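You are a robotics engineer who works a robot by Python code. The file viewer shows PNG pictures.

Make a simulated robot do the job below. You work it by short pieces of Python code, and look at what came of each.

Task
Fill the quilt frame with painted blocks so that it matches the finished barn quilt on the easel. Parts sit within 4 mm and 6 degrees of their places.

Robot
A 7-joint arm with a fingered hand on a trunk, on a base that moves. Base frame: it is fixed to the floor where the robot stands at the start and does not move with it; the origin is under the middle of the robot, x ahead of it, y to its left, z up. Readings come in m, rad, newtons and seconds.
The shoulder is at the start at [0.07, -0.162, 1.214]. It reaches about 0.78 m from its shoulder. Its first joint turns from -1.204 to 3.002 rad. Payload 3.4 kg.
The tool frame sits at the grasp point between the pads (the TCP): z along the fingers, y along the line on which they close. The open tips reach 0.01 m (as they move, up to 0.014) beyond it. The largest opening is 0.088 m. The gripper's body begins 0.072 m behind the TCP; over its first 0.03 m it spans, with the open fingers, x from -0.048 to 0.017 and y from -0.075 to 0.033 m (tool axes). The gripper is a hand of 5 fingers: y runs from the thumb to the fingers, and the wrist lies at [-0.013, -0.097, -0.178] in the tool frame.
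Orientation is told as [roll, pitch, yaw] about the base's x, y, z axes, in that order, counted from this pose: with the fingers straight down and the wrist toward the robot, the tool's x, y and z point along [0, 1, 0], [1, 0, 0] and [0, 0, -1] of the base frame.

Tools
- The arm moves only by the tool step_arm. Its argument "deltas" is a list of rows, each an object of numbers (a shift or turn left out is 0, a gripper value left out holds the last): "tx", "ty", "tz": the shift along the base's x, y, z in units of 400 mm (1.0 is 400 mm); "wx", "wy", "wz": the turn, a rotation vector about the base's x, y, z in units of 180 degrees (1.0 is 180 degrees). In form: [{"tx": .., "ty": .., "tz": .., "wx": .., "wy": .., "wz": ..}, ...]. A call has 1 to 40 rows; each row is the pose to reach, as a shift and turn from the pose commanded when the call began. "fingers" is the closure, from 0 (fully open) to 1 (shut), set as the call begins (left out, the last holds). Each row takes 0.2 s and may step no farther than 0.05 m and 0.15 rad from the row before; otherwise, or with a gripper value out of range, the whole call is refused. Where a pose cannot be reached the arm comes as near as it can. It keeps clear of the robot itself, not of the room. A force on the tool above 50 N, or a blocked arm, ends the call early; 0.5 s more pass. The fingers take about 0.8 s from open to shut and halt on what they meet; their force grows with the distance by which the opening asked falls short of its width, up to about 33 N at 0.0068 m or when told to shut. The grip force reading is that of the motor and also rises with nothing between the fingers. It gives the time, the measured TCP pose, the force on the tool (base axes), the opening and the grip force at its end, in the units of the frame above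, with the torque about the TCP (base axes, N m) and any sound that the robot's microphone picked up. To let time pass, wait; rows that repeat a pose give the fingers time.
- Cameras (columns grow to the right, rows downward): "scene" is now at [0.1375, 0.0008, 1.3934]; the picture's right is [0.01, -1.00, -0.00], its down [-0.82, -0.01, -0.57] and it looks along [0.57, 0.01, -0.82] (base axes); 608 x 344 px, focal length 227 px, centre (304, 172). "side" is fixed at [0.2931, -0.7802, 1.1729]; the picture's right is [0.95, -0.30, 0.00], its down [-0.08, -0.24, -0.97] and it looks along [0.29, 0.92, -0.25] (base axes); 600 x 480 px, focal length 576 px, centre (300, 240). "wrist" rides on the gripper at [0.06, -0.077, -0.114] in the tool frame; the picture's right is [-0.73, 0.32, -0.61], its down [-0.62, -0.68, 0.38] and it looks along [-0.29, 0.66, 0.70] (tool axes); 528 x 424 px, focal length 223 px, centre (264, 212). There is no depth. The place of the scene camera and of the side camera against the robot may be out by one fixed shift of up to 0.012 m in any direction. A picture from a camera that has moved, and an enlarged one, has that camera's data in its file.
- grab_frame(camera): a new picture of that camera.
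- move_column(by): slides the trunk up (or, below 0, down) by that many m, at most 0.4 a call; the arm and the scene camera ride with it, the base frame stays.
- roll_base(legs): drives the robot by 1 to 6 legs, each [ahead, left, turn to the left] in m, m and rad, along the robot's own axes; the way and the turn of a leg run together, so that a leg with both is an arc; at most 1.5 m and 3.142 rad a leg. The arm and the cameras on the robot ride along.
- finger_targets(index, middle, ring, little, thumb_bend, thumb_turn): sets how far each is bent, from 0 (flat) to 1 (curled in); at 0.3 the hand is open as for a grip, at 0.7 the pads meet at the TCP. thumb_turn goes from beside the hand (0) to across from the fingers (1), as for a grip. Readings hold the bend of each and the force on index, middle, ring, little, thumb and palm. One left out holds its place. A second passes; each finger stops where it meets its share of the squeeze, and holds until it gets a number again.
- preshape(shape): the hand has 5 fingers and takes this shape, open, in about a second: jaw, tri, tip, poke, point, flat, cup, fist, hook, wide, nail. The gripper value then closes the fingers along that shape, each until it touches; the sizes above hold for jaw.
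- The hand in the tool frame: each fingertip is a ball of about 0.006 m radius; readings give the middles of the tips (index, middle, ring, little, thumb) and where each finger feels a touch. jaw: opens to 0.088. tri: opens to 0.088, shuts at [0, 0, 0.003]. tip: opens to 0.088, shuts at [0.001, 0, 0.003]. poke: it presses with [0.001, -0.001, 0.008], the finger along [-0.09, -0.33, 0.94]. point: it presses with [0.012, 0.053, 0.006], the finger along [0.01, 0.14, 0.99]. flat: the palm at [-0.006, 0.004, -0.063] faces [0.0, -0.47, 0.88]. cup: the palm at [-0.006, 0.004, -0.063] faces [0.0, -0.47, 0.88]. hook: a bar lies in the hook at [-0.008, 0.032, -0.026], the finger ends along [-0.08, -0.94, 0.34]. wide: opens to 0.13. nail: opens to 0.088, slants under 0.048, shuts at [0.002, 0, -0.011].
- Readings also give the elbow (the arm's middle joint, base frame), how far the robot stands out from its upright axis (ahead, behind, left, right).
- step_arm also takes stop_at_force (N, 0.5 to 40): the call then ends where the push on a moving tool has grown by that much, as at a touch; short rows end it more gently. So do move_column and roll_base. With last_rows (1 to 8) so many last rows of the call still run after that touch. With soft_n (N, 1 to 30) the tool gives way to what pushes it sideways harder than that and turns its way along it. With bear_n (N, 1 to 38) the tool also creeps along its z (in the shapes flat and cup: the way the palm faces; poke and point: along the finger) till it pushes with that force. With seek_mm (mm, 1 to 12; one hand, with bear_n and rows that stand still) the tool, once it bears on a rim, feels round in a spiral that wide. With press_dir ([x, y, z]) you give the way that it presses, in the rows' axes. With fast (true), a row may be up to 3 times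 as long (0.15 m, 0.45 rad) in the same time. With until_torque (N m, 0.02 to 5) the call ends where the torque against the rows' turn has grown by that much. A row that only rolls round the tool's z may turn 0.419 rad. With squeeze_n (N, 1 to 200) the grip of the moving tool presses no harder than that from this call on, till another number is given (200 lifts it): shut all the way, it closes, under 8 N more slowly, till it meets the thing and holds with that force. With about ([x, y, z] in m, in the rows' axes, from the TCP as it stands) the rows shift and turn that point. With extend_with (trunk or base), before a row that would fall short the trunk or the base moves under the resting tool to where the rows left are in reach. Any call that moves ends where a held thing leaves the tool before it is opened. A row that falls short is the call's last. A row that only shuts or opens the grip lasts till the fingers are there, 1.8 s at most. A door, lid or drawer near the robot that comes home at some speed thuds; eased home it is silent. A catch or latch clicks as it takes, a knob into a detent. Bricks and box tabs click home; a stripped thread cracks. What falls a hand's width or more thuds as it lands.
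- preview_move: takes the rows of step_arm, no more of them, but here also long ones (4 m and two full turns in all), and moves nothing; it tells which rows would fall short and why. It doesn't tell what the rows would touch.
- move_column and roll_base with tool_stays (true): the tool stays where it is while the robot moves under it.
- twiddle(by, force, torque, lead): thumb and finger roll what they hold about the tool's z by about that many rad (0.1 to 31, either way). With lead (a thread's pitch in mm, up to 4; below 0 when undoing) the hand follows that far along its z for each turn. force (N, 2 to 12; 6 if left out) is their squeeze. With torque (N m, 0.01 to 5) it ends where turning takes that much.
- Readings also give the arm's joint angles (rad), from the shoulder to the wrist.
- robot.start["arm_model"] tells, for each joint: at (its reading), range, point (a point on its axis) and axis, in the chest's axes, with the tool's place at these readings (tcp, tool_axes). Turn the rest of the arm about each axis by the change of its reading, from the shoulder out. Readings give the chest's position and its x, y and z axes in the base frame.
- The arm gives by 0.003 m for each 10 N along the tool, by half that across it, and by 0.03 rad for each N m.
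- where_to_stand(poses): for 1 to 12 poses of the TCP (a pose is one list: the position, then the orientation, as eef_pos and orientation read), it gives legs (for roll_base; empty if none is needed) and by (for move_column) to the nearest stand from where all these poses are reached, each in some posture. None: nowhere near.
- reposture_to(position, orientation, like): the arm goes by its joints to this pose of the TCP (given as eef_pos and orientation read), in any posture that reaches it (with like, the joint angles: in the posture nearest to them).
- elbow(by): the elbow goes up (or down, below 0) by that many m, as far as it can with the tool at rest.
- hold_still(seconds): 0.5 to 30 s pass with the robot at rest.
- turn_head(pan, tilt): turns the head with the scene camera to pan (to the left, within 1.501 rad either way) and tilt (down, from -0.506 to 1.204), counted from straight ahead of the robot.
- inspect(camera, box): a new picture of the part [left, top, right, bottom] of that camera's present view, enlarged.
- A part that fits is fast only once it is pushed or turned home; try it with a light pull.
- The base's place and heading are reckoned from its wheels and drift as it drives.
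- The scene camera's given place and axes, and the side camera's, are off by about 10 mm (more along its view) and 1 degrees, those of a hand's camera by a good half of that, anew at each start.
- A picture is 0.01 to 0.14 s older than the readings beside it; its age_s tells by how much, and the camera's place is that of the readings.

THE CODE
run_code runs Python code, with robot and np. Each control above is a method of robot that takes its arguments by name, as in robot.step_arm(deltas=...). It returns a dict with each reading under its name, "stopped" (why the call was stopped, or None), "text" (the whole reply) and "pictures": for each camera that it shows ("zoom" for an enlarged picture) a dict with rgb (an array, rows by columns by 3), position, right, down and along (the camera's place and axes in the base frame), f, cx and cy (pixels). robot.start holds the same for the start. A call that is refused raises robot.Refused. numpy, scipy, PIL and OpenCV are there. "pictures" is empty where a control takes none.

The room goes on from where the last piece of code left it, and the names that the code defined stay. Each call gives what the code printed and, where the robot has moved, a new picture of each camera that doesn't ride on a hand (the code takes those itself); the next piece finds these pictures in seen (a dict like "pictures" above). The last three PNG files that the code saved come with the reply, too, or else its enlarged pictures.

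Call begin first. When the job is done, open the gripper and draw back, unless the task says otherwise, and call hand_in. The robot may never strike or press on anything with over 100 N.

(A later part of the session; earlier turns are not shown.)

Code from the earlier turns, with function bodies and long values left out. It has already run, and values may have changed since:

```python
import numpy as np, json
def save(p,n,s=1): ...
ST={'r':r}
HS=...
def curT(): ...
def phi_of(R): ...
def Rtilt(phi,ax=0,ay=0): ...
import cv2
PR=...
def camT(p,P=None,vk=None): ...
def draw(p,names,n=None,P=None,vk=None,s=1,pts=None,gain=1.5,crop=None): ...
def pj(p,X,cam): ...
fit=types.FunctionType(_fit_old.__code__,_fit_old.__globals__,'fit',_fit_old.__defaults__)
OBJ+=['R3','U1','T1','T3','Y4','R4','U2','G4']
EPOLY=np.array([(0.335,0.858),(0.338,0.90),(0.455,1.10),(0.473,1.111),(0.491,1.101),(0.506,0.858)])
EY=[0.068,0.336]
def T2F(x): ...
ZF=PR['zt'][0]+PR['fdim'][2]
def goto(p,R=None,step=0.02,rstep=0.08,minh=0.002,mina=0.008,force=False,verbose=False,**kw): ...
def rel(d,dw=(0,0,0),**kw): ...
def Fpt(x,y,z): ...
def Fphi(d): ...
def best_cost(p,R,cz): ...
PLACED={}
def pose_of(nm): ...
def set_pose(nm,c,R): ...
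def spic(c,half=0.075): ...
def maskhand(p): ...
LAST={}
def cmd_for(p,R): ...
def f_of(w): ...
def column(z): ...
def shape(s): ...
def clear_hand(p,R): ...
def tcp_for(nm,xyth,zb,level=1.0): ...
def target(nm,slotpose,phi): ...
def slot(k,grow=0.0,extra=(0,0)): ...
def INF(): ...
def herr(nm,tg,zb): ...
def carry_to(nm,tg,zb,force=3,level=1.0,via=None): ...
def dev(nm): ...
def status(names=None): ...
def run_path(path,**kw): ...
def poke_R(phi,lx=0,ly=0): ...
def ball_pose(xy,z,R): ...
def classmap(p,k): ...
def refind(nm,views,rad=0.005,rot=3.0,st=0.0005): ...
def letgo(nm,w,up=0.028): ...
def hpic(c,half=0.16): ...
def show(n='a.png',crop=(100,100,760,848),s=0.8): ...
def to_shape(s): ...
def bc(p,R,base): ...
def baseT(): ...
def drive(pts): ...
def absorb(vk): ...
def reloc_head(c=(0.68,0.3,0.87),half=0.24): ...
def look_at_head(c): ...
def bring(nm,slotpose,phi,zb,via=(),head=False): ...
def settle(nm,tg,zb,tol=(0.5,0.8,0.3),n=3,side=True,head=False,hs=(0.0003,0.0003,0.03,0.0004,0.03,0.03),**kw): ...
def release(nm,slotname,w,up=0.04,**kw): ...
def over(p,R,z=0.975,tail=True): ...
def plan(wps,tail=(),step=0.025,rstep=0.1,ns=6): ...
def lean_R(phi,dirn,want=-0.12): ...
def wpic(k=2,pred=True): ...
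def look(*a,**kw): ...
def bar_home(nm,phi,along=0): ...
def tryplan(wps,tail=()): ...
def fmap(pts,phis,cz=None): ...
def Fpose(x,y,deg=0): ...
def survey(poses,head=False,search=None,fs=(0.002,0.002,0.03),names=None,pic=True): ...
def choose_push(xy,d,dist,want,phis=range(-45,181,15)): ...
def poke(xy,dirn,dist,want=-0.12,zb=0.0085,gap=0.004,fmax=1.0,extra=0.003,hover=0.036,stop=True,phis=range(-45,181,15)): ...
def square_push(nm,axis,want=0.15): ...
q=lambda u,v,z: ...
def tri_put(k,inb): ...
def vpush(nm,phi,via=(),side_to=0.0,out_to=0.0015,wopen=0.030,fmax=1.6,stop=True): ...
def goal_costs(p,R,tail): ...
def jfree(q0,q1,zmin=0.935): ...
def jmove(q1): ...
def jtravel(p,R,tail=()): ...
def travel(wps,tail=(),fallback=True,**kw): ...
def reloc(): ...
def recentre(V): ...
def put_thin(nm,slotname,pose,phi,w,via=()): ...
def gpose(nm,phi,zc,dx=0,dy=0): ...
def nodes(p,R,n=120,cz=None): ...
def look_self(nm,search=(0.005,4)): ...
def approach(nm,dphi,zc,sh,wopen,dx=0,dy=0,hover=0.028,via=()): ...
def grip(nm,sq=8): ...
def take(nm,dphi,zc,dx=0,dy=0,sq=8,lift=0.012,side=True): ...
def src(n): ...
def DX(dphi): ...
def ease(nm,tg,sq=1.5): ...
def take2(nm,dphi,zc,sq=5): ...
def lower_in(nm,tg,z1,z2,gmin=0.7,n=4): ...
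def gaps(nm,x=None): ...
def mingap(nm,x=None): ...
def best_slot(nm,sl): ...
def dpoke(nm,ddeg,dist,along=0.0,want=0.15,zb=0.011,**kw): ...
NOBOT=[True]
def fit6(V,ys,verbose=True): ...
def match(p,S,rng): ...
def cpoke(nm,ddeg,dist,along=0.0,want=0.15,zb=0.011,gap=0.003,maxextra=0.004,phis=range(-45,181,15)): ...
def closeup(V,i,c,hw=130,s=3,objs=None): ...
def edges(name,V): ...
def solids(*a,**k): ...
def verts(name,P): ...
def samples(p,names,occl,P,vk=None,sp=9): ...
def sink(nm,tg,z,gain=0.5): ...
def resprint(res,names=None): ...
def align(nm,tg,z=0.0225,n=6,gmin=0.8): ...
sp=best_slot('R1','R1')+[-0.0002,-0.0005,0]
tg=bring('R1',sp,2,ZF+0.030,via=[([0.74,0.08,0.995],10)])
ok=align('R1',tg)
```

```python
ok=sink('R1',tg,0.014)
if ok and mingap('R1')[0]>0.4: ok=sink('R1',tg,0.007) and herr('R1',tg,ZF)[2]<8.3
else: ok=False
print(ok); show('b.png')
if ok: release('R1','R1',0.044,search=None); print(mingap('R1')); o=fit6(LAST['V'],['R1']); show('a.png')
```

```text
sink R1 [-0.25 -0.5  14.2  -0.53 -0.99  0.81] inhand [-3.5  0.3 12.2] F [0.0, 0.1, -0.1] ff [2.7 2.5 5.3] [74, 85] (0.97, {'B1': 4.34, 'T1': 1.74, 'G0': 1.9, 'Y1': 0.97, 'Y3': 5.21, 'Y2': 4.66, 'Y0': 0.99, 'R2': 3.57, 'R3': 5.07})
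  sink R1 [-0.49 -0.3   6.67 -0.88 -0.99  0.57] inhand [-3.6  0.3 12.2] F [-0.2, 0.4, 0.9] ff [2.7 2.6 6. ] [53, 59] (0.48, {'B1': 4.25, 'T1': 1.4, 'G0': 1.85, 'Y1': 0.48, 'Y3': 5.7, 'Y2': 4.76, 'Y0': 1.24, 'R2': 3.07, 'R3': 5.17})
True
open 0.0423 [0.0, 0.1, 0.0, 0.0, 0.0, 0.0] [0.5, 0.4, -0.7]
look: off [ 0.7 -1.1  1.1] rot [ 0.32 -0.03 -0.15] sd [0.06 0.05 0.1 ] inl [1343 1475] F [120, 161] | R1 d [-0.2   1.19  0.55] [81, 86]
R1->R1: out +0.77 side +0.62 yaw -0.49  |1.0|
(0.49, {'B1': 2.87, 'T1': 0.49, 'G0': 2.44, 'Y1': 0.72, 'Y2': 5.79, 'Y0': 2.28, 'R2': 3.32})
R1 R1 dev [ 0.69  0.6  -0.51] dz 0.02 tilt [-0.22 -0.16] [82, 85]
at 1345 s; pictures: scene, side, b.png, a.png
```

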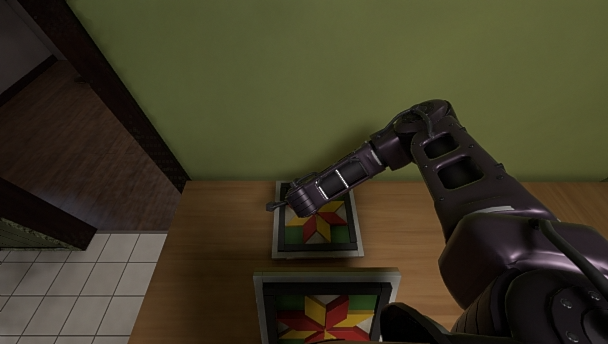

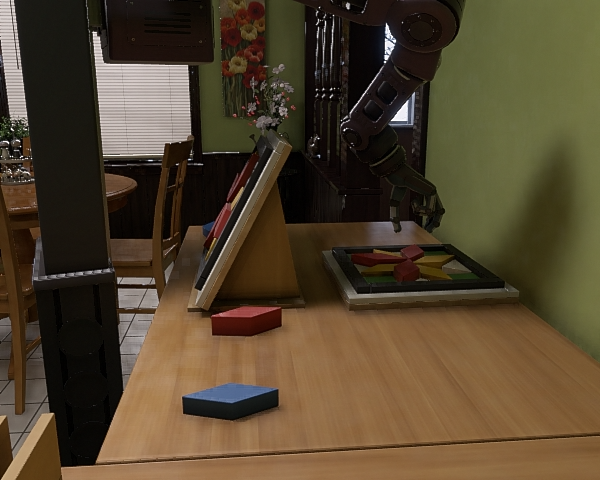

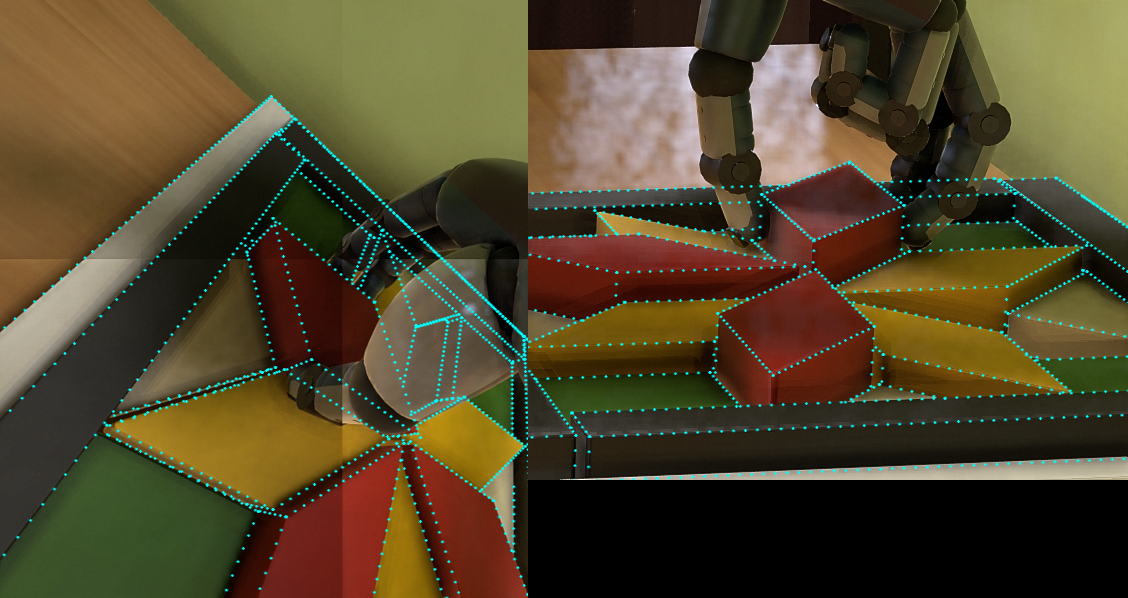

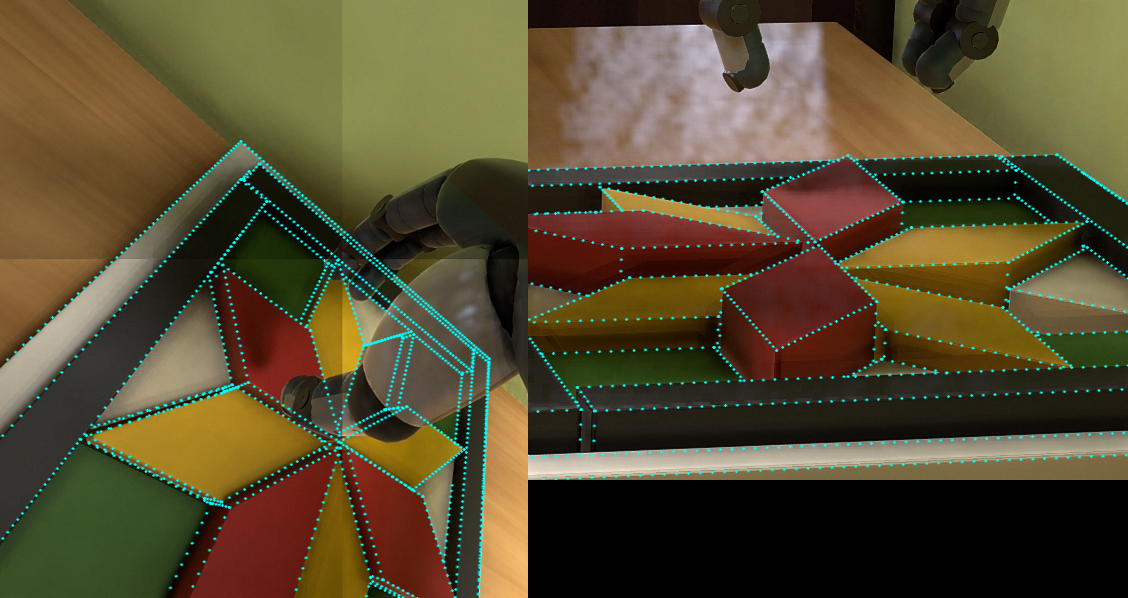

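```python
NOBOT[0]=True
V=survey([([0.76,0.16,1.02],Rtilt(20,15,10)),([0.75,0.20,1.02],Rtilt(80,18,0))],head=True,pic=False); NOBOT[0]=False
best_slot('R3','R0')
p,R=gpose('R3',np.degrees(PR['R3'][2])+112.5,0.023,DX(112.5)); print(p,phi_of(R),EY,EPOLY); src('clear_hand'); print(np.round(HS*1000))
print([(z,round(float(clear_hand(p+[0,0,z],R)),4),best_cost(p+[0,0,z],R,None)) for z in (0,0.012,0.028,0.048,0.09)])
# easel's right side in the side camera
s=spic(np.array([0.42,0.06,0.95]),0.16); cam=camT(s,PR,None); im=draw(s,['R3'],s=1.5)
X=np.array([[x,EY[0],z] for x,z in EPOLY]); uv,_=pj(s,X,cam); cv2.polylines(im,[(uv*1.5).astype(np.int32)],True,(255,0,255),1); save(im,'a.png')
```

```text
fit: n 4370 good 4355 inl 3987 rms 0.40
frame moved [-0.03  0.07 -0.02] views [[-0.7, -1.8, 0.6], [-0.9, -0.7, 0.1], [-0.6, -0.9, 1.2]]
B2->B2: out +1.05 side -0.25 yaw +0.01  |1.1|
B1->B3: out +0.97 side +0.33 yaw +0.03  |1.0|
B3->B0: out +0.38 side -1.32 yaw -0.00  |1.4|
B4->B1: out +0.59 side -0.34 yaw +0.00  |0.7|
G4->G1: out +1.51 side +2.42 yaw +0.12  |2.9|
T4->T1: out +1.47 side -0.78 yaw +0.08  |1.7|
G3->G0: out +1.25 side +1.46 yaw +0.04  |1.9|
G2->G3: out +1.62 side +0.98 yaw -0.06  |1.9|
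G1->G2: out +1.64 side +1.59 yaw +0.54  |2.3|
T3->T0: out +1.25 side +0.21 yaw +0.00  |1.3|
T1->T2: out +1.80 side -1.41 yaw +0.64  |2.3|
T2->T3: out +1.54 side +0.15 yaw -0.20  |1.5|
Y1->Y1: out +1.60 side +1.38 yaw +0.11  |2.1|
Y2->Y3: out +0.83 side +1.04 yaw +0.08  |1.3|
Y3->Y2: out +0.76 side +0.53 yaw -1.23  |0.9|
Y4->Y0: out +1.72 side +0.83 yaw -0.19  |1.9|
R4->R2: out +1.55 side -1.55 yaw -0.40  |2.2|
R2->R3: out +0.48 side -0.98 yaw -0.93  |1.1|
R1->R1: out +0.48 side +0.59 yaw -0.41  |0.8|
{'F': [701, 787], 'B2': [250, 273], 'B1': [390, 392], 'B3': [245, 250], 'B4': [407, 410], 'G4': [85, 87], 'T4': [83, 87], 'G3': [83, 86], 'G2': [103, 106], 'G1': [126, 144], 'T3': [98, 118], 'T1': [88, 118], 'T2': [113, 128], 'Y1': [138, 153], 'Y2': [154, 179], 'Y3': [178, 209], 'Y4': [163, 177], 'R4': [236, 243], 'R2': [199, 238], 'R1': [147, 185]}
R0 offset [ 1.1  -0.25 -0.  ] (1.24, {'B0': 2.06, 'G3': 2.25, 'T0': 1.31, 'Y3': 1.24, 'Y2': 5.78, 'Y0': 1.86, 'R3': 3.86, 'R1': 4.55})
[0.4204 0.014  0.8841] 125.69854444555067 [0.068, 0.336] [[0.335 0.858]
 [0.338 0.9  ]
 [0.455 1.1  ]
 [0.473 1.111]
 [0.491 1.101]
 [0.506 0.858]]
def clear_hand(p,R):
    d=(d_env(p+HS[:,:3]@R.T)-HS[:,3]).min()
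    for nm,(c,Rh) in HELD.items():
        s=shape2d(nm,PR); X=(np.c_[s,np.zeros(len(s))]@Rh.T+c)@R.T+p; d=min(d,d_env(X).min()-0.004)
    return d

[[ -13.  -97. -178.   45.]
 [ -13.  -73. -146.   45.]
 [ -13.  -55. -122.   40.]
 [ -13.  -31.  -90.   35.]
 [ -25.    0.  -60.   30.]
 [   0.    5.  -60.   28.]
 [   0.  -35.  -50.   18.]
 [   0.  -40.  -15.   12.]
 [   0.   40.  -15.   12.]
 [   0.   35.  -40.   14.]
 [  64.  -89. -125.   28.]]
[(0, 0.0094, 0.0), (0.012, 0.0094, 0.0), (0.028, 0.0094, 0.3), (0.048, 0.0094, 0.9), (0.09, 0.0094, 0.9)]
at 1351 s; pictures: scene, side, a.png
```

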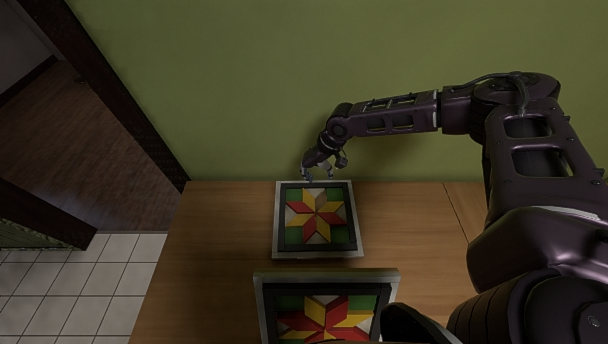

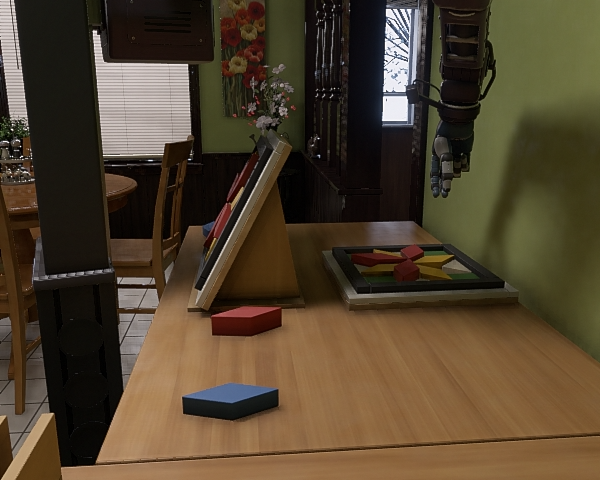

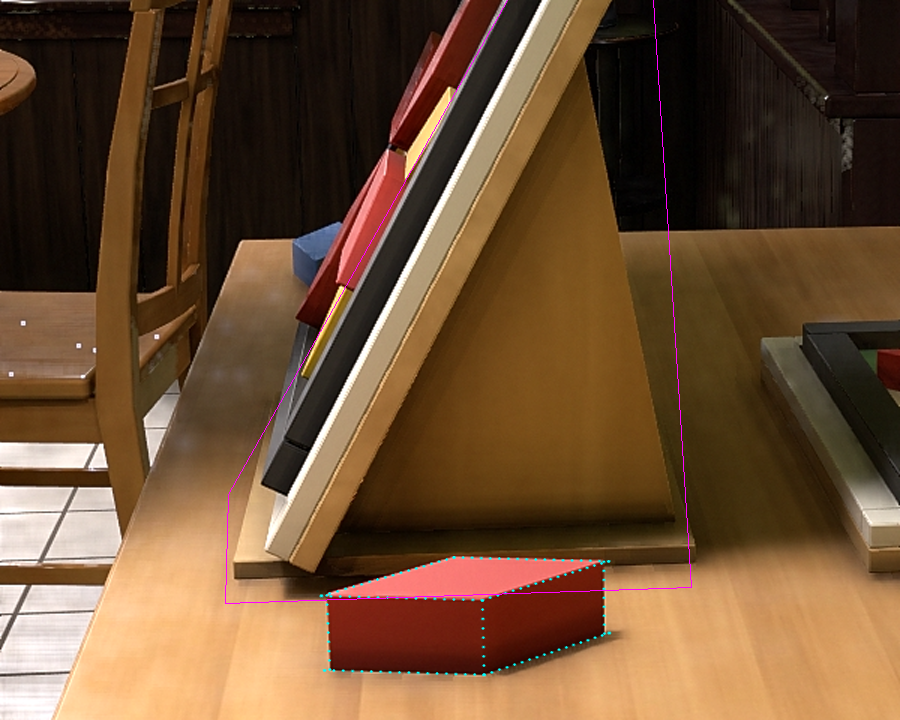

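```python
approach('R3',112.5,0.023,'tri',0.048,dx=DX(112.5),dy=-0.025,hover=0.022,via=[([0.66,-0.02,1.0],110),([0.52,-0.05,0.99],125)]); show('b.png',crop=(0,0,1056,848),s=0.9)
print(curT()[0],ST['r']['force'])
```

```text
self R3 d [-0.17 -0.19  0.06] [54, 61] 
open 0.046 q [-0.581, 1.407, -0.635, 1.965, 1.806, -0.564, -1.998] clr [0.028 0.095]
[ 0.4346 -0.0049  0.905 ] [0.0, 0.2, -0.4]
at 1361 s; pictures: scene, side, b.png
```

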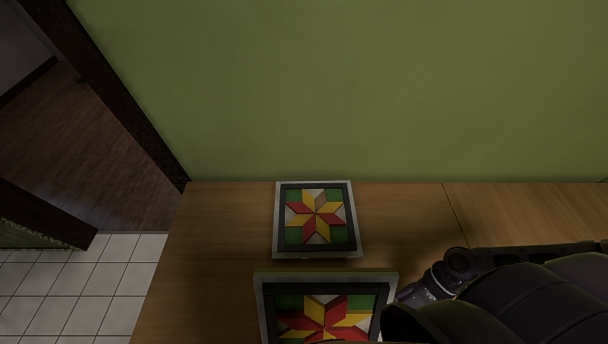

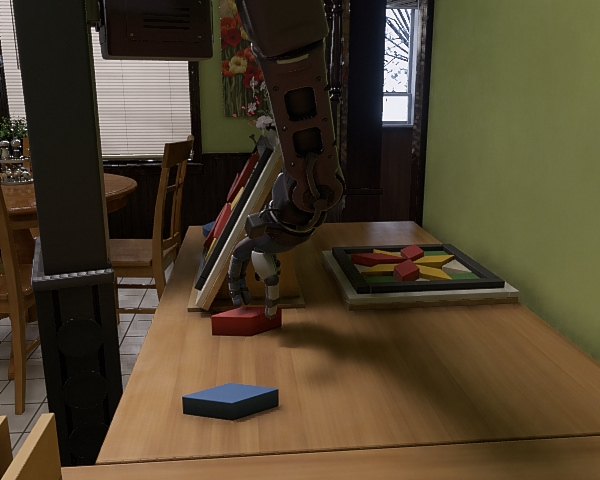

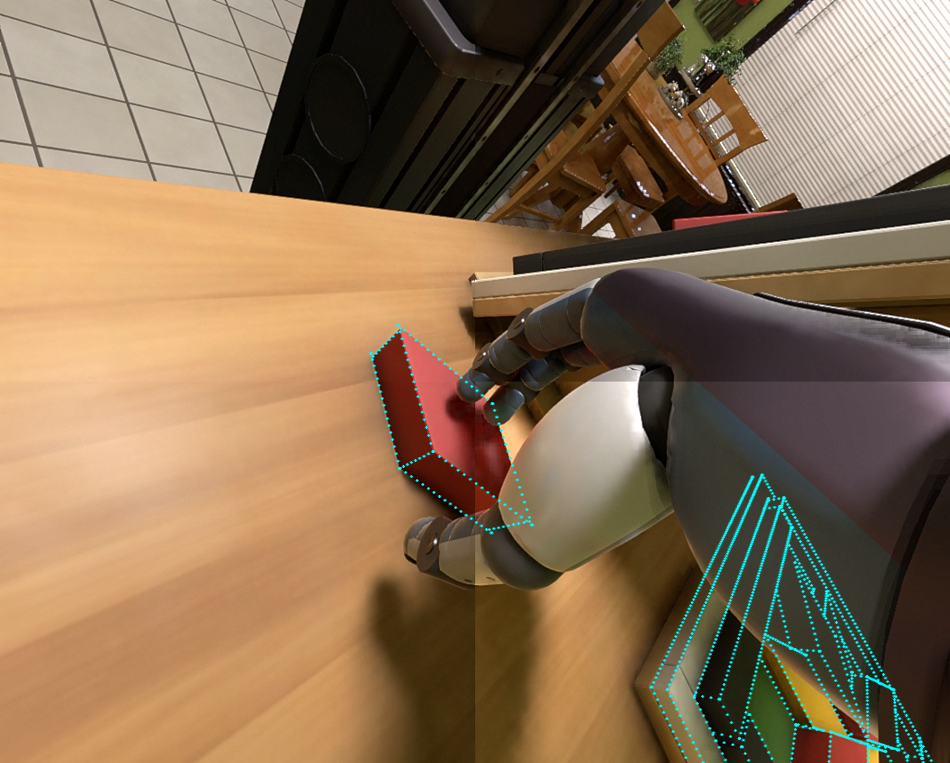

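```python
def rayp(p,uv,vk=None):
    cam=camT(p,PR,vk); o=cam[0]
    from scipy.optimize import least_squares as _ls
    return o,cam
import scipy.optimize as so
def tri2(obs,x0):
    f=lambda X:np.concatenate([pj(p,X[None],camT(p,PR,vk))[0][0]-np.array(uv) for p,vk,uv in obs]); r=so.least_squares(f,np.array(x0,float)); return np.round(r.x,4),np.round(r.fun,1)
print(tri2([(LAST['p'],'vv',(474/0.9,316/0.9)),(s,None,(316/1.5,572/1.5))],[0.36,0.07,0.86]))
print(tri2([(LAST['p'],'vv',(471/0.9,281/0.9)),(s,None,(266/1.5,549/1.5))],[0.35,0.07,0.87]))
```

```text
(array([0.3676, 0.0679, 0.8697]), array([-0.1,  1.1, -1. , -0.7]))
(array([0.3505, 0.0676, 0.879 ]), array([-0. ,  0.1, -0.1, -0.1]))
at 1361 s; pictures: none, as the robot has not moved
```

```python
nm='R3'; dphi=112.5
p,R=cmd_for(*gpose(nm,np.degrees(PR[nm][2])+dphi,0.023,0.0045,-0.002))
r=goto(p+[0,0,0.0175],R,step=0.004,stop_at_force=2); print(r['stopped'],r['force'],r['finger forces']); assert not r['stopped'] and max(r['finger forces'])<0.5
look_self(nm,(0.003,2)); assert not LAST['bad']
p,R=cmd_for(*gpose(nm,np.degrees(PR[nm][2])+dphi,0.023,0.0045,-0.0015))
r=goto(p,R,step=0.004,stop_at_force=2); print(r['stopped'],r['force'],r['finger forces']); assert not r['stopped'] and max(r['finger forces'])<0.5
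grip(nm,6); r=rel([0,-0.002,0.006],step=0.003,stop_at_force=3); r=rel([0.015,-0.03,0.008],step=0.006,stop_at_force=3); look_self(nm); print(r['opening'],r['finger forces']); show('a.png')
```

```text
None [0.2, -0.6, 1.1] [0.0, 0.0, 0.0, 0.0, 0.0, 0.1]
self R3 d [-0.97  0.08 -0.36] [63, 63] 
None [-0.7, 0.2, 0.0] [0.0, 0.0, 0.0, 0.0, 0.0, 0.1]
grip: opening 0.0333 force 6.3 [3.8, 2.2, 0.0, 0.0, 6.0, 0.0] F [-0.09, 0.18, 0.11]
self R3 d [ 1.53 -1.42  2.83] [51, 51] 
in hand [-4.9 -0.5 12.5] yaw -109.79
self R3 held at [-4.9 -0.8 12.6] tilt [-0.11 -0.48] [53, 53] 
0.0333 [4.0, 2.2, 0.1, 0.1, 6.2, 0.1]
at 1369 s; pictures: scene, side, a.png
```

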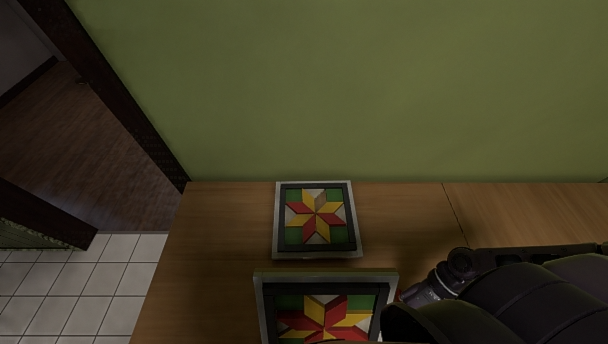

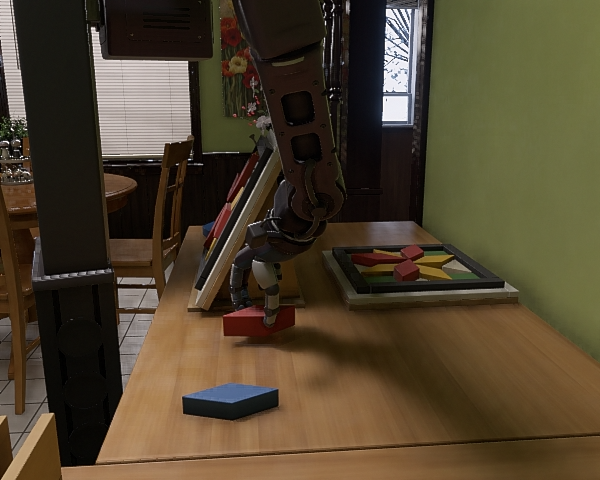

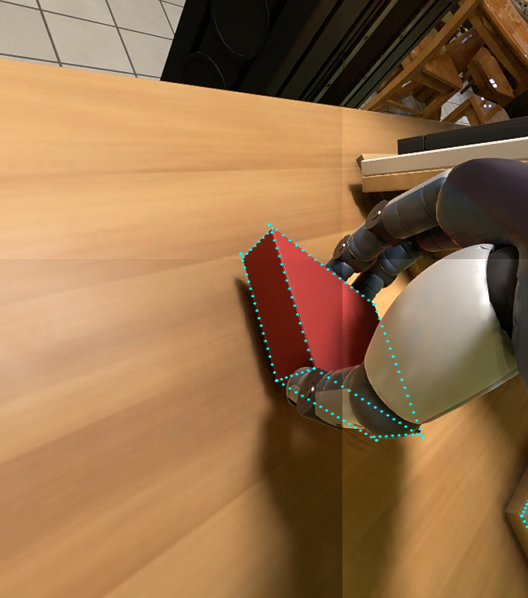

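```python
print([l for l in ST['r']['text'].split('\n') if l.startswith('touch')])
goto([0.47,-0.05,0.94],step=0.012); goto([0.50,-0.05,0.995],step=0.012); look_self('R3')
sp=best_slot('R3','R0')
tg=bring('R3',sp,90,ZF+0.030,via=[([0.66,-0.02,1.0],105)])
assert not LAST['bad']
look(side=True); ok=align('R3',tg); print(ok,mingap('R3')); show('a.png')
```

```text
['touch: [[0.0088, 0.0182, 0.0035], [-0.0087, 0.0191, 0.0032], -, -, [0.0, -0.0204, 0.0018]]']
self R3 held at [-5.  -0.5 12.5] tilt [ 0.68 -0.2 ] [50, 51] 
R0 offset [ 1.1  -0.25 -0.  ] (1.24, {'B0': 2.06, 'G3': 2.25, 'T0': 1.31, 'Y3': 1.24, 'Y2': 5.78, 'Y0': 1.86, 'R3': 3.86, 'R1': 4.55})
at [0.7449 0.1869 0.9312] phi 88.9 q [0.656, 0.838, -1.08, 1.388, 1.634, -0.848, -1.066] clr [0.063 0.058] chz 1.3773
look: off [-0.8 -1.5 -0.1] rot [ 0.01  0.07 -0.05] sd [0.04 0.03 0.05] inl [901 988] F [86, 87] | held R3 at [-5.2 -0.5 13.4] slip [-0.19 -0.04  0.86] [-0.57  2.72 -0.77] tilt [0.64 2.78] [140, 156]
hover err [-0.61 -1.52 -0.92  0.68  0.64  2.78]
look: off [-0.8 -1.5 -0. ] rot [ 0.01  0.07 -0.05] sd [0.04 0.03 0.05] inl [895 988] F [86, 87] | held R3 at [-5.3 -0.5 13.4] slip [-0.04  0.03  0.05] [-0.05  0.08 -0.11] tilt [0.68 2.86] [141, 155]
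  R3 z22.5 err [ 0.32  0.45  0.44 -0.11  0.25  0.13] inhand [-5.2 -0.5 13.5] F [0.0, -0.3, 0.0] ff [4.1 1.7 5.9] fit [135, 154] [43, 43]
  R3 z22.5 err [-0.31  0.   -0.48 -0.17 -0.26 -0.23] inhand [-5.2 -0.5 13.6] F [0.3, 0.0, 0.0] ff [4.1 1.8 5.9] fit [134, 155] [30, 44]
True (1.0, {'B0': 2.42, 'G3': 2.18, 'T0': 1.5, 'Y3': 1.0, 'Y2': 5.59, 'Y0': 1.87, 'R3': 3.78, 'R1': 4.28})
at 1381 s; pictures: scene, side, a.png
```

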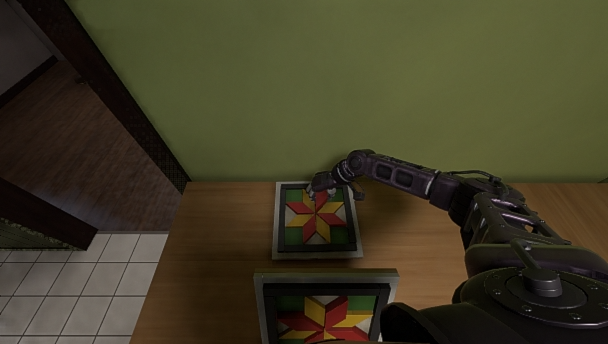

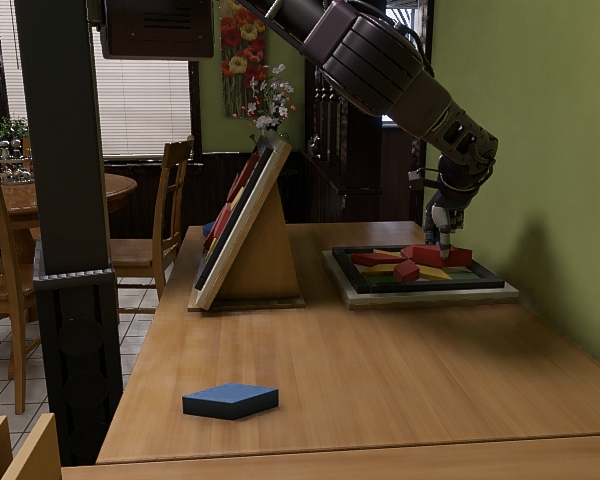

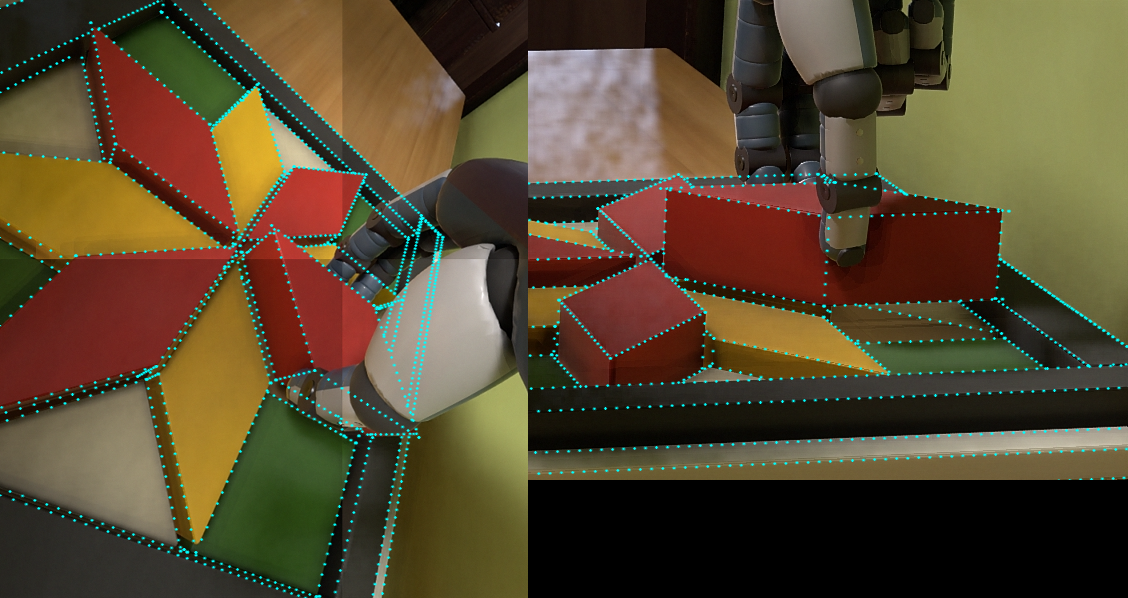

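```python
ok=sink('R3',tg,0.014)
if ok and mingap('R3')[0]>0.4: ok=sink('R3',tg,0.0055) and herr('R3',tg,ZF)[2]<7.5
else: ok=False
print(ok); show('b.png')
if ok: release('R3','R0',0.044,search=None); print(mingap('R3')); o=fit6(LAST['V'],['R3']); show('a.png')
```

```text
sink R3 [ 0.22 -0.52 14.33 -0.34  0.05 -0.39] inhand [-5.2 -0.5 13.5] F [0.1, 0.5, -0.3] ff [4.2 1.8 5.9] [106, 117] (0.96, {'B0': 1.97, 'G3': 1.51, 'T0': 1.49, 'Y3': 0.96, 'Y2': 5.98, 'Y0': 2.28, 'R3': 4.15, 'R1': 4.96})
  sink R3 [-0.78  0.03  6.39 -0.38  0.14 -0.62] inhand [-4.8 -0.5 13.1] F [0.0, -0.9, 0.9] ff [5.3 2.  6.2] [80, 91] (0.67, {'B0': 2.96, 'G3': 2.05, 'T0': 1.78, 'Y3': 0.67, 'Y2': 5.29, 'Y0': 1.69, 'R3': 3.64, 'R1': 3.85})
True
open 0.0427 [1.1, 0.1, 0.0, 0.0, 0.1, 0.0] [-0.1, -1.0, 1.1]
look: off [-0.6 -1.2  0.2] rot [-0.12 -0.14 -0.14] sd [0.04 0.03 0.06] inl [1493 1740] F [194, 238] | R3 d [-0.57 -1.26  0.85] [96, 118]
R3->R0: out -0.28 side -1.46 yaw +0.47  |1.5|
(-0.88, {'B0': 3.29, 'G3': 0.99, 'T0': 2.77, 'Y3': -0.88, 'Y2': 4.0, 'Y0': 3.0, 'R3': 2.34, 'R1': 4.97})
R3 R0 dev [-0.39 -1.51  0.12] dz -0.05 tilt [-0.65 -0.29] [113, 118]
at 1387 s; pictures: scene, side, b.png, a.png
```

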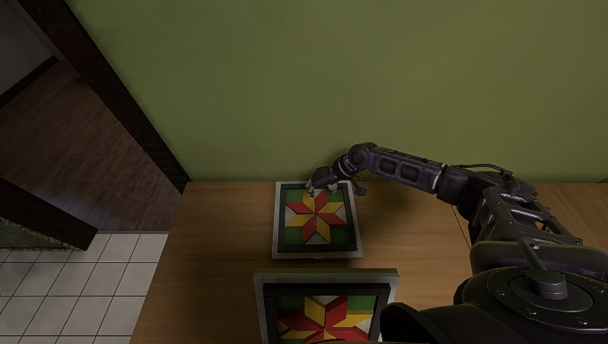

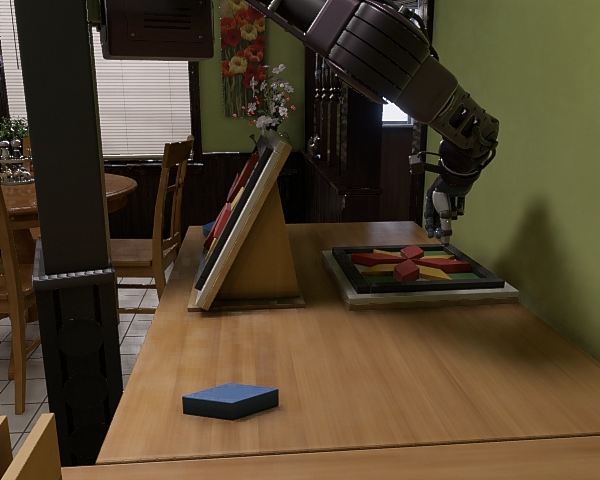

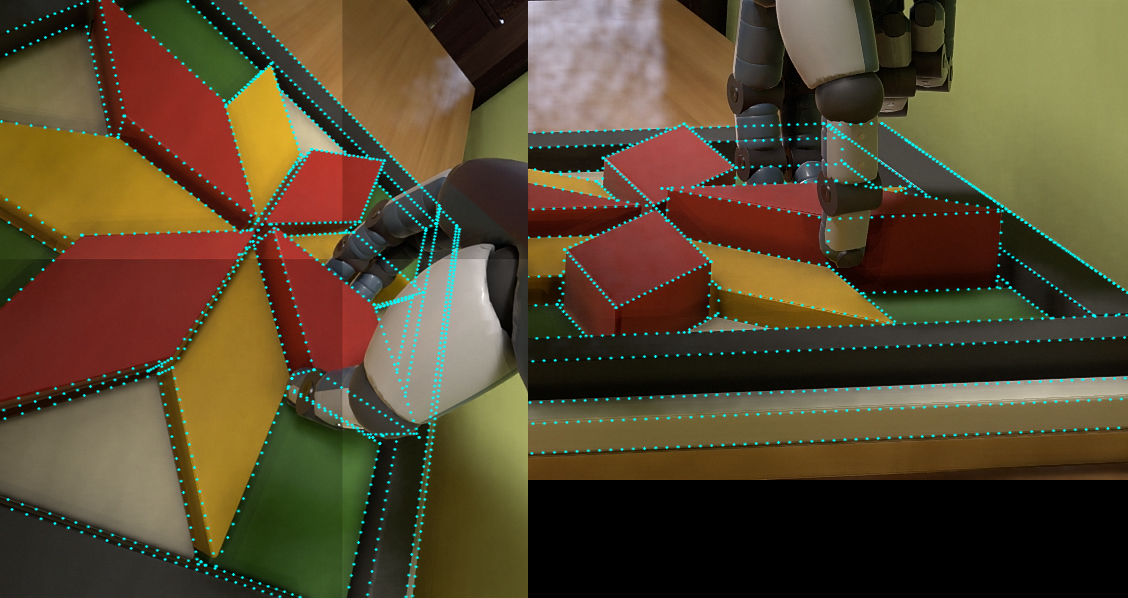

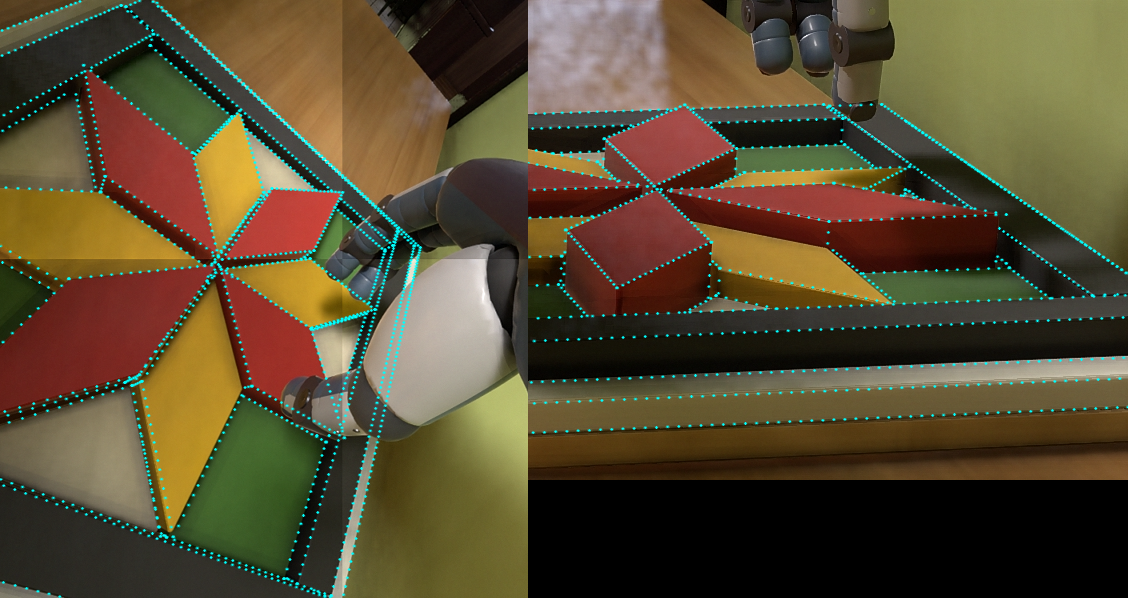

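```python
NOBOT[0]=True
V=survey([([0.75,0.20,1.03],Rtilt(80,18,0)),([0.70,0.28,1.03],Rtilt(80,18,0)),([0.74,0.16,1.03],Rtilt(20,15,10)),([0.77,0.17,1.04],Rtilt(-25,15,10))],head=True)
o=fit6(V,list(PLACED))
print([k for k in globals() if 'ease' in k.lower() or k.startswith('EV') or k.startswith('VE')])
```

```text
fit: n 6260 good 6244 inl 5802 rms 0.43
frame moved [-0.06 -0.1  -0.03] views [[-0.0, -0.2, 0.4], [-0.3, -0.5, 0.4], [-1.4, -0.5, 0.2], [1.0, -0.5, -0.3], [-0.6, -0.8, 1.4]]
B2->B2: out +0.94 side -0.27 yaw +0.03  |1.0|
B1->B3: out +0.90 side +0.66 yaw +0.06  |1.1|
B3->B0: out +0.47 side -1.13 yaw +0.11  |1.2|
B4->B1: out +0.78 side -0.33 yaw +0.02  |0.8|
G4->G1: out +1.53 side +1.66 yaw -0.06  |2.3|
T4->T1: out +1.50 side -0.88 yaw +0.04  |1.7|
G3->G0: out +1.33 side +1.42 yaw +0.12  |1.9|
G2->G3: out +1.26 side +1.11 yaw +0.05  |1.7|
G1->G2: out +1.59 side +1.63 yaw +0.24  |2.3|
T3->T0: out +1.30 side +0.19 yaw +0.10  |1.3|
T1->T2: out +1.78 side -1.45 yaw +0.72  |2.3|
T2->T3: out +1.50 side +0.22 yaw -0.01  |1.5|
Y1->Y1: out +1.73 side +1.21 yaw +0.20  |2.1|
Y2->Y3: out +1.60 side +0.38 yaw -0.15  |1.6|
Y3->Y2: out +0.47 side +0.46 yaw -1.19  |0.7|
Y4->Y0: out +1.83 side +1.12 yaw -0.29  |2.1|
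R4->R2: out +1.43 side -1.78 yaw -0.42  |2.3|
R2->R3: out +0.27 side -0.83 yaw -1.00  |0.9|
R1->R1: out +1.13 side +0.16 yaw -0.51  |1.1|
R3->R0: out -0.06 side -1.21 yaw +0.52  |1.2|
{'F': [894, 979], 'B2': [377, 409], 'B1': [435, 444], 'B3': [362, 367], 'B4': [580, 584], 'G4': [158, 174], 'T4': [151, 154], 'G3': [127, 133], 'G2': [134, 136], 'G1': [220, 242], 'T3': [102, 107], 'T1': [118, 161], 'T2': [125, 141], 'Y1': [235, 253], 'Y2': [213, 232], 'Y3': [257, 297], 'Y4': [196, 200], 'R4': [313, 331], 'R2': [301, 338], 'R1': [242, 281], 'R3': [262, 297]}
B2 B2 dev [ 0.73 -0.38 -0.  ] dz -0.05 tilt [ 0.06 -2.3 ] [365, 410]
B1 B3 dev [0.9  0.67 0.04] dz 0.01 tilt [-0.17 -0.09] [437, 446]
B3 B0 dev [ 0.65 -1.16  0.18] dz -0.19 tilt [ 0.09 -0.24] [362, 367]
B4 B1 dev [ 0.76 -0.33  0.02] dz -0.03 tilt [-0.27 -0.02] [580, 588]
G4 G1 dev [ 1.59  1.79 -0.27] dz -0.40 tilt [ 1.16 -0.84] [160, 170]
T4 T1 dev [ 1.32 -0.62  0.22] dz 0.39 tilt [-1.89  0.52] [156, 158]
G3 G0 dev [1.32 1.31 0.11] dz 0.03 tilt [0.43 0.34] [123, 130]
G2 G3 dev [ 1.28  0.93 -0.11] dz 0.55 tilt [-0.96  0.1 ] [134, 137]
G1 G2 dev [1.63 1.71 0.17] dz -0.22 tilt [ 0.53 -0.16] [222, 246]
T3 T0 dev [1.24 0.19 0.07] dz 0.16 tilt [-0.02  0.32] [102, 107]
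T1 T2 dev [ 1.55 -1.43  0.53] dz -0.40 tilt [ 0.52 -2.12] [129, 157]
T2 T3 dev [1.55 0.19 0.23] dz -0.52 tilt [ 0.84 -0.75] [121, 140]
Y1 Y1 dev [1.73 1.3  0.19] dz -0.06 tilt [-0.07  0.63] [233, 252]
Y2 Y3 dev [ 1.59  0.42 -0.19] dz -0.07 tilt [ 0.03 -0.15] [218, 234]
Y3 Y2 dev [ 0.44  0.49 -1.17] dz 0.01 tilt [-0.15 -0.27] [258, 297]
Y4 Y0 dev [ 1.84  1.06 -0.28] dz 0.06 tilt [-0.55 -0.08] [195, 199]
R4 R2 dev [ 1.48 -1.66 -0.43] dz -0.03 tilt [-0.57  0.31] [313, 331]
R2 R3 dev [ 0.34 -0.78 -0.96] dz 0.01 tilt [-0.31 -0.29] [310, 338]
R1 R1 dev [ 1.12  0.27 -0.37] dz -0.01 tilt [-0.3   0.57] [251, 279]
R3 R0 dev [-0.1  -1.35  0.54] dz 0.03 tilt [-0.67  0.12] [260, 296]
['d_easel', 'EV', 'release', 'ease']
at 1394 s; pictures: scene, side, a.png
```

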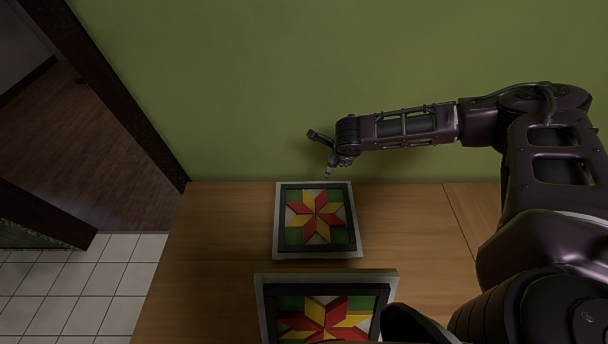

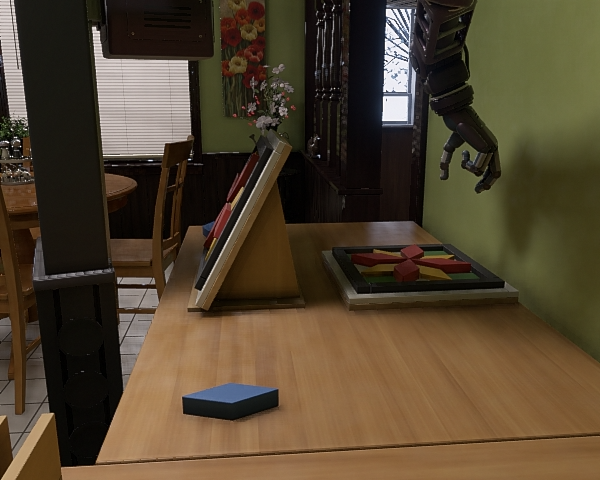

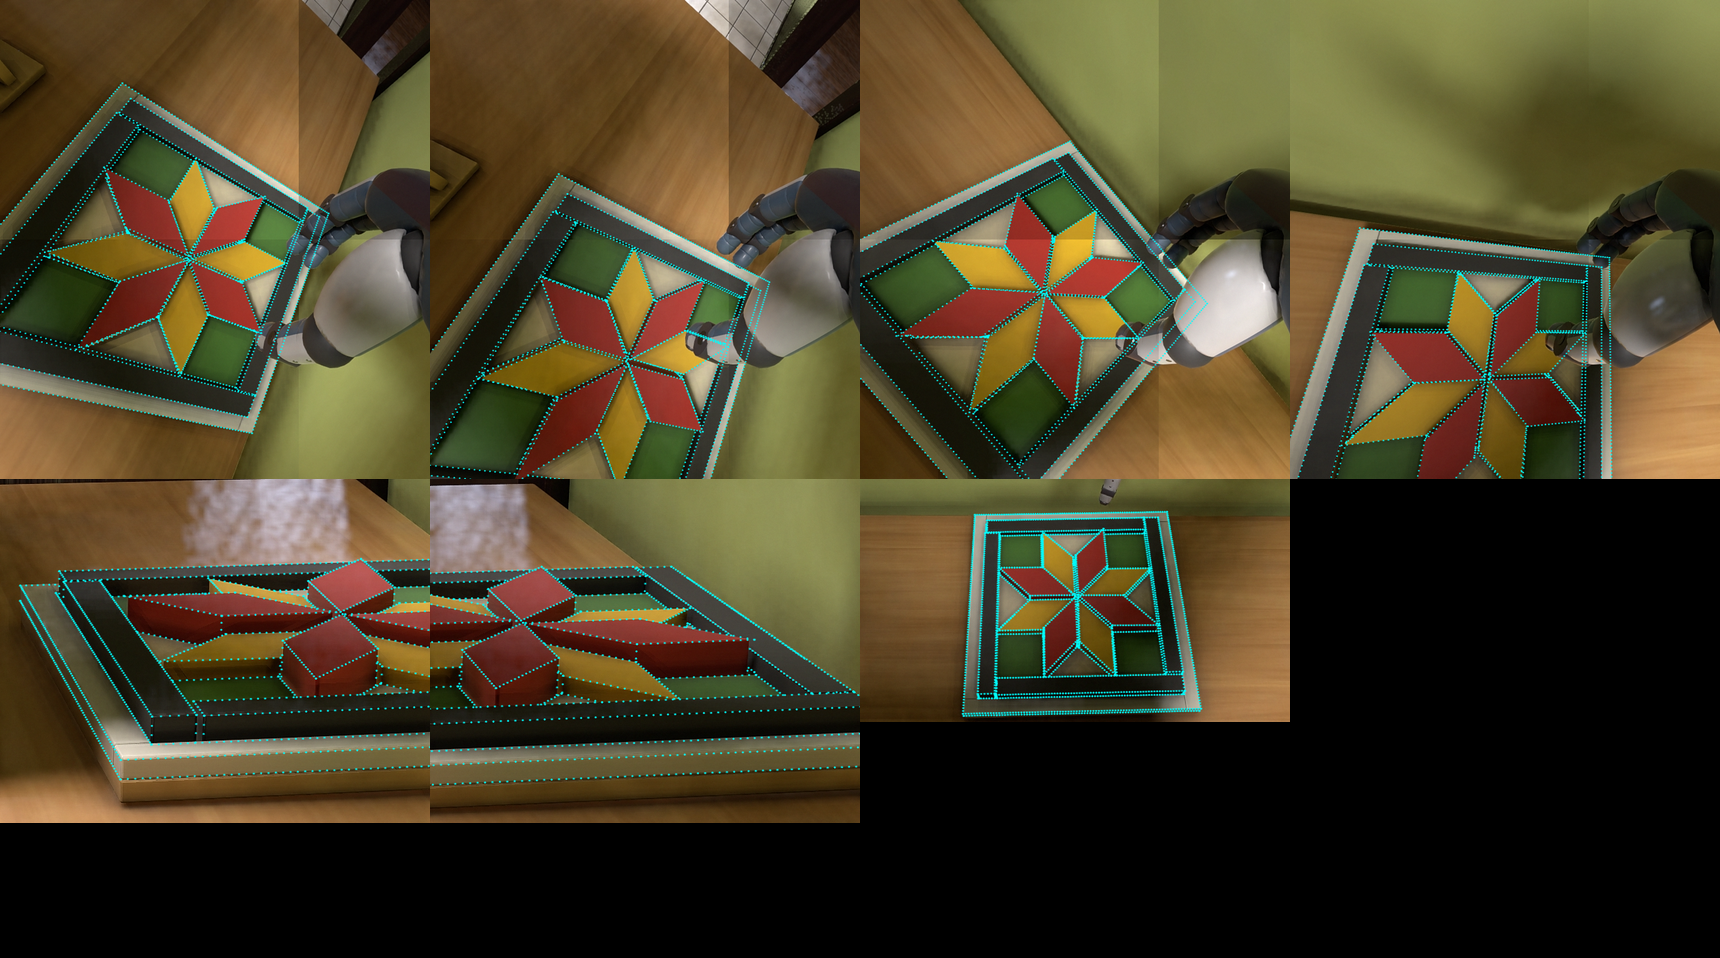

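```python
a=spic(Fpt(-0.10,-0.10,0.012),0.04); b=spic(Fpt(-0.085,0.0,0.012),0.05); h=hpic(Fpt(-0.07,0,0.012),0.07)
def big(p,s,objs=OBJ,vk=None,g=2.2): return draw(p,objs,vk=vk,s=s,gain=g)
print(a['rgb'].shape,b['rgb'].shape,h['rgb'].shape)
save(np.vstack([np.hstack([big(a,1.3,[]),big(a,1.3)]),np.hstack([big(b,1.3,[]),big(b,1.3)])]),'a.png')
PR['vh']=np.zeros(6); fit([(h,'vh')],OBJ,{'vh':None},rngs=(9,6,4,3),prior={'vh':(0,[0.002]*6)})
save(np.hstack([big(h,1.4,[],'vh'),big(h,1.4,OBJ,'vh')]),'b.png')
save(np.hstack([closeup(V,i,Fpt(-0.08,0.0,0.011),130,3) for i in (0,2)]),'c.png')
```

```text
(480, 600, 3) (480, 600, 3) (344, 608, 3)
fit: n 798 good 797 inl 764 rms 0.46
at 1394 s; pictures: a.png, b.png, c.png
```

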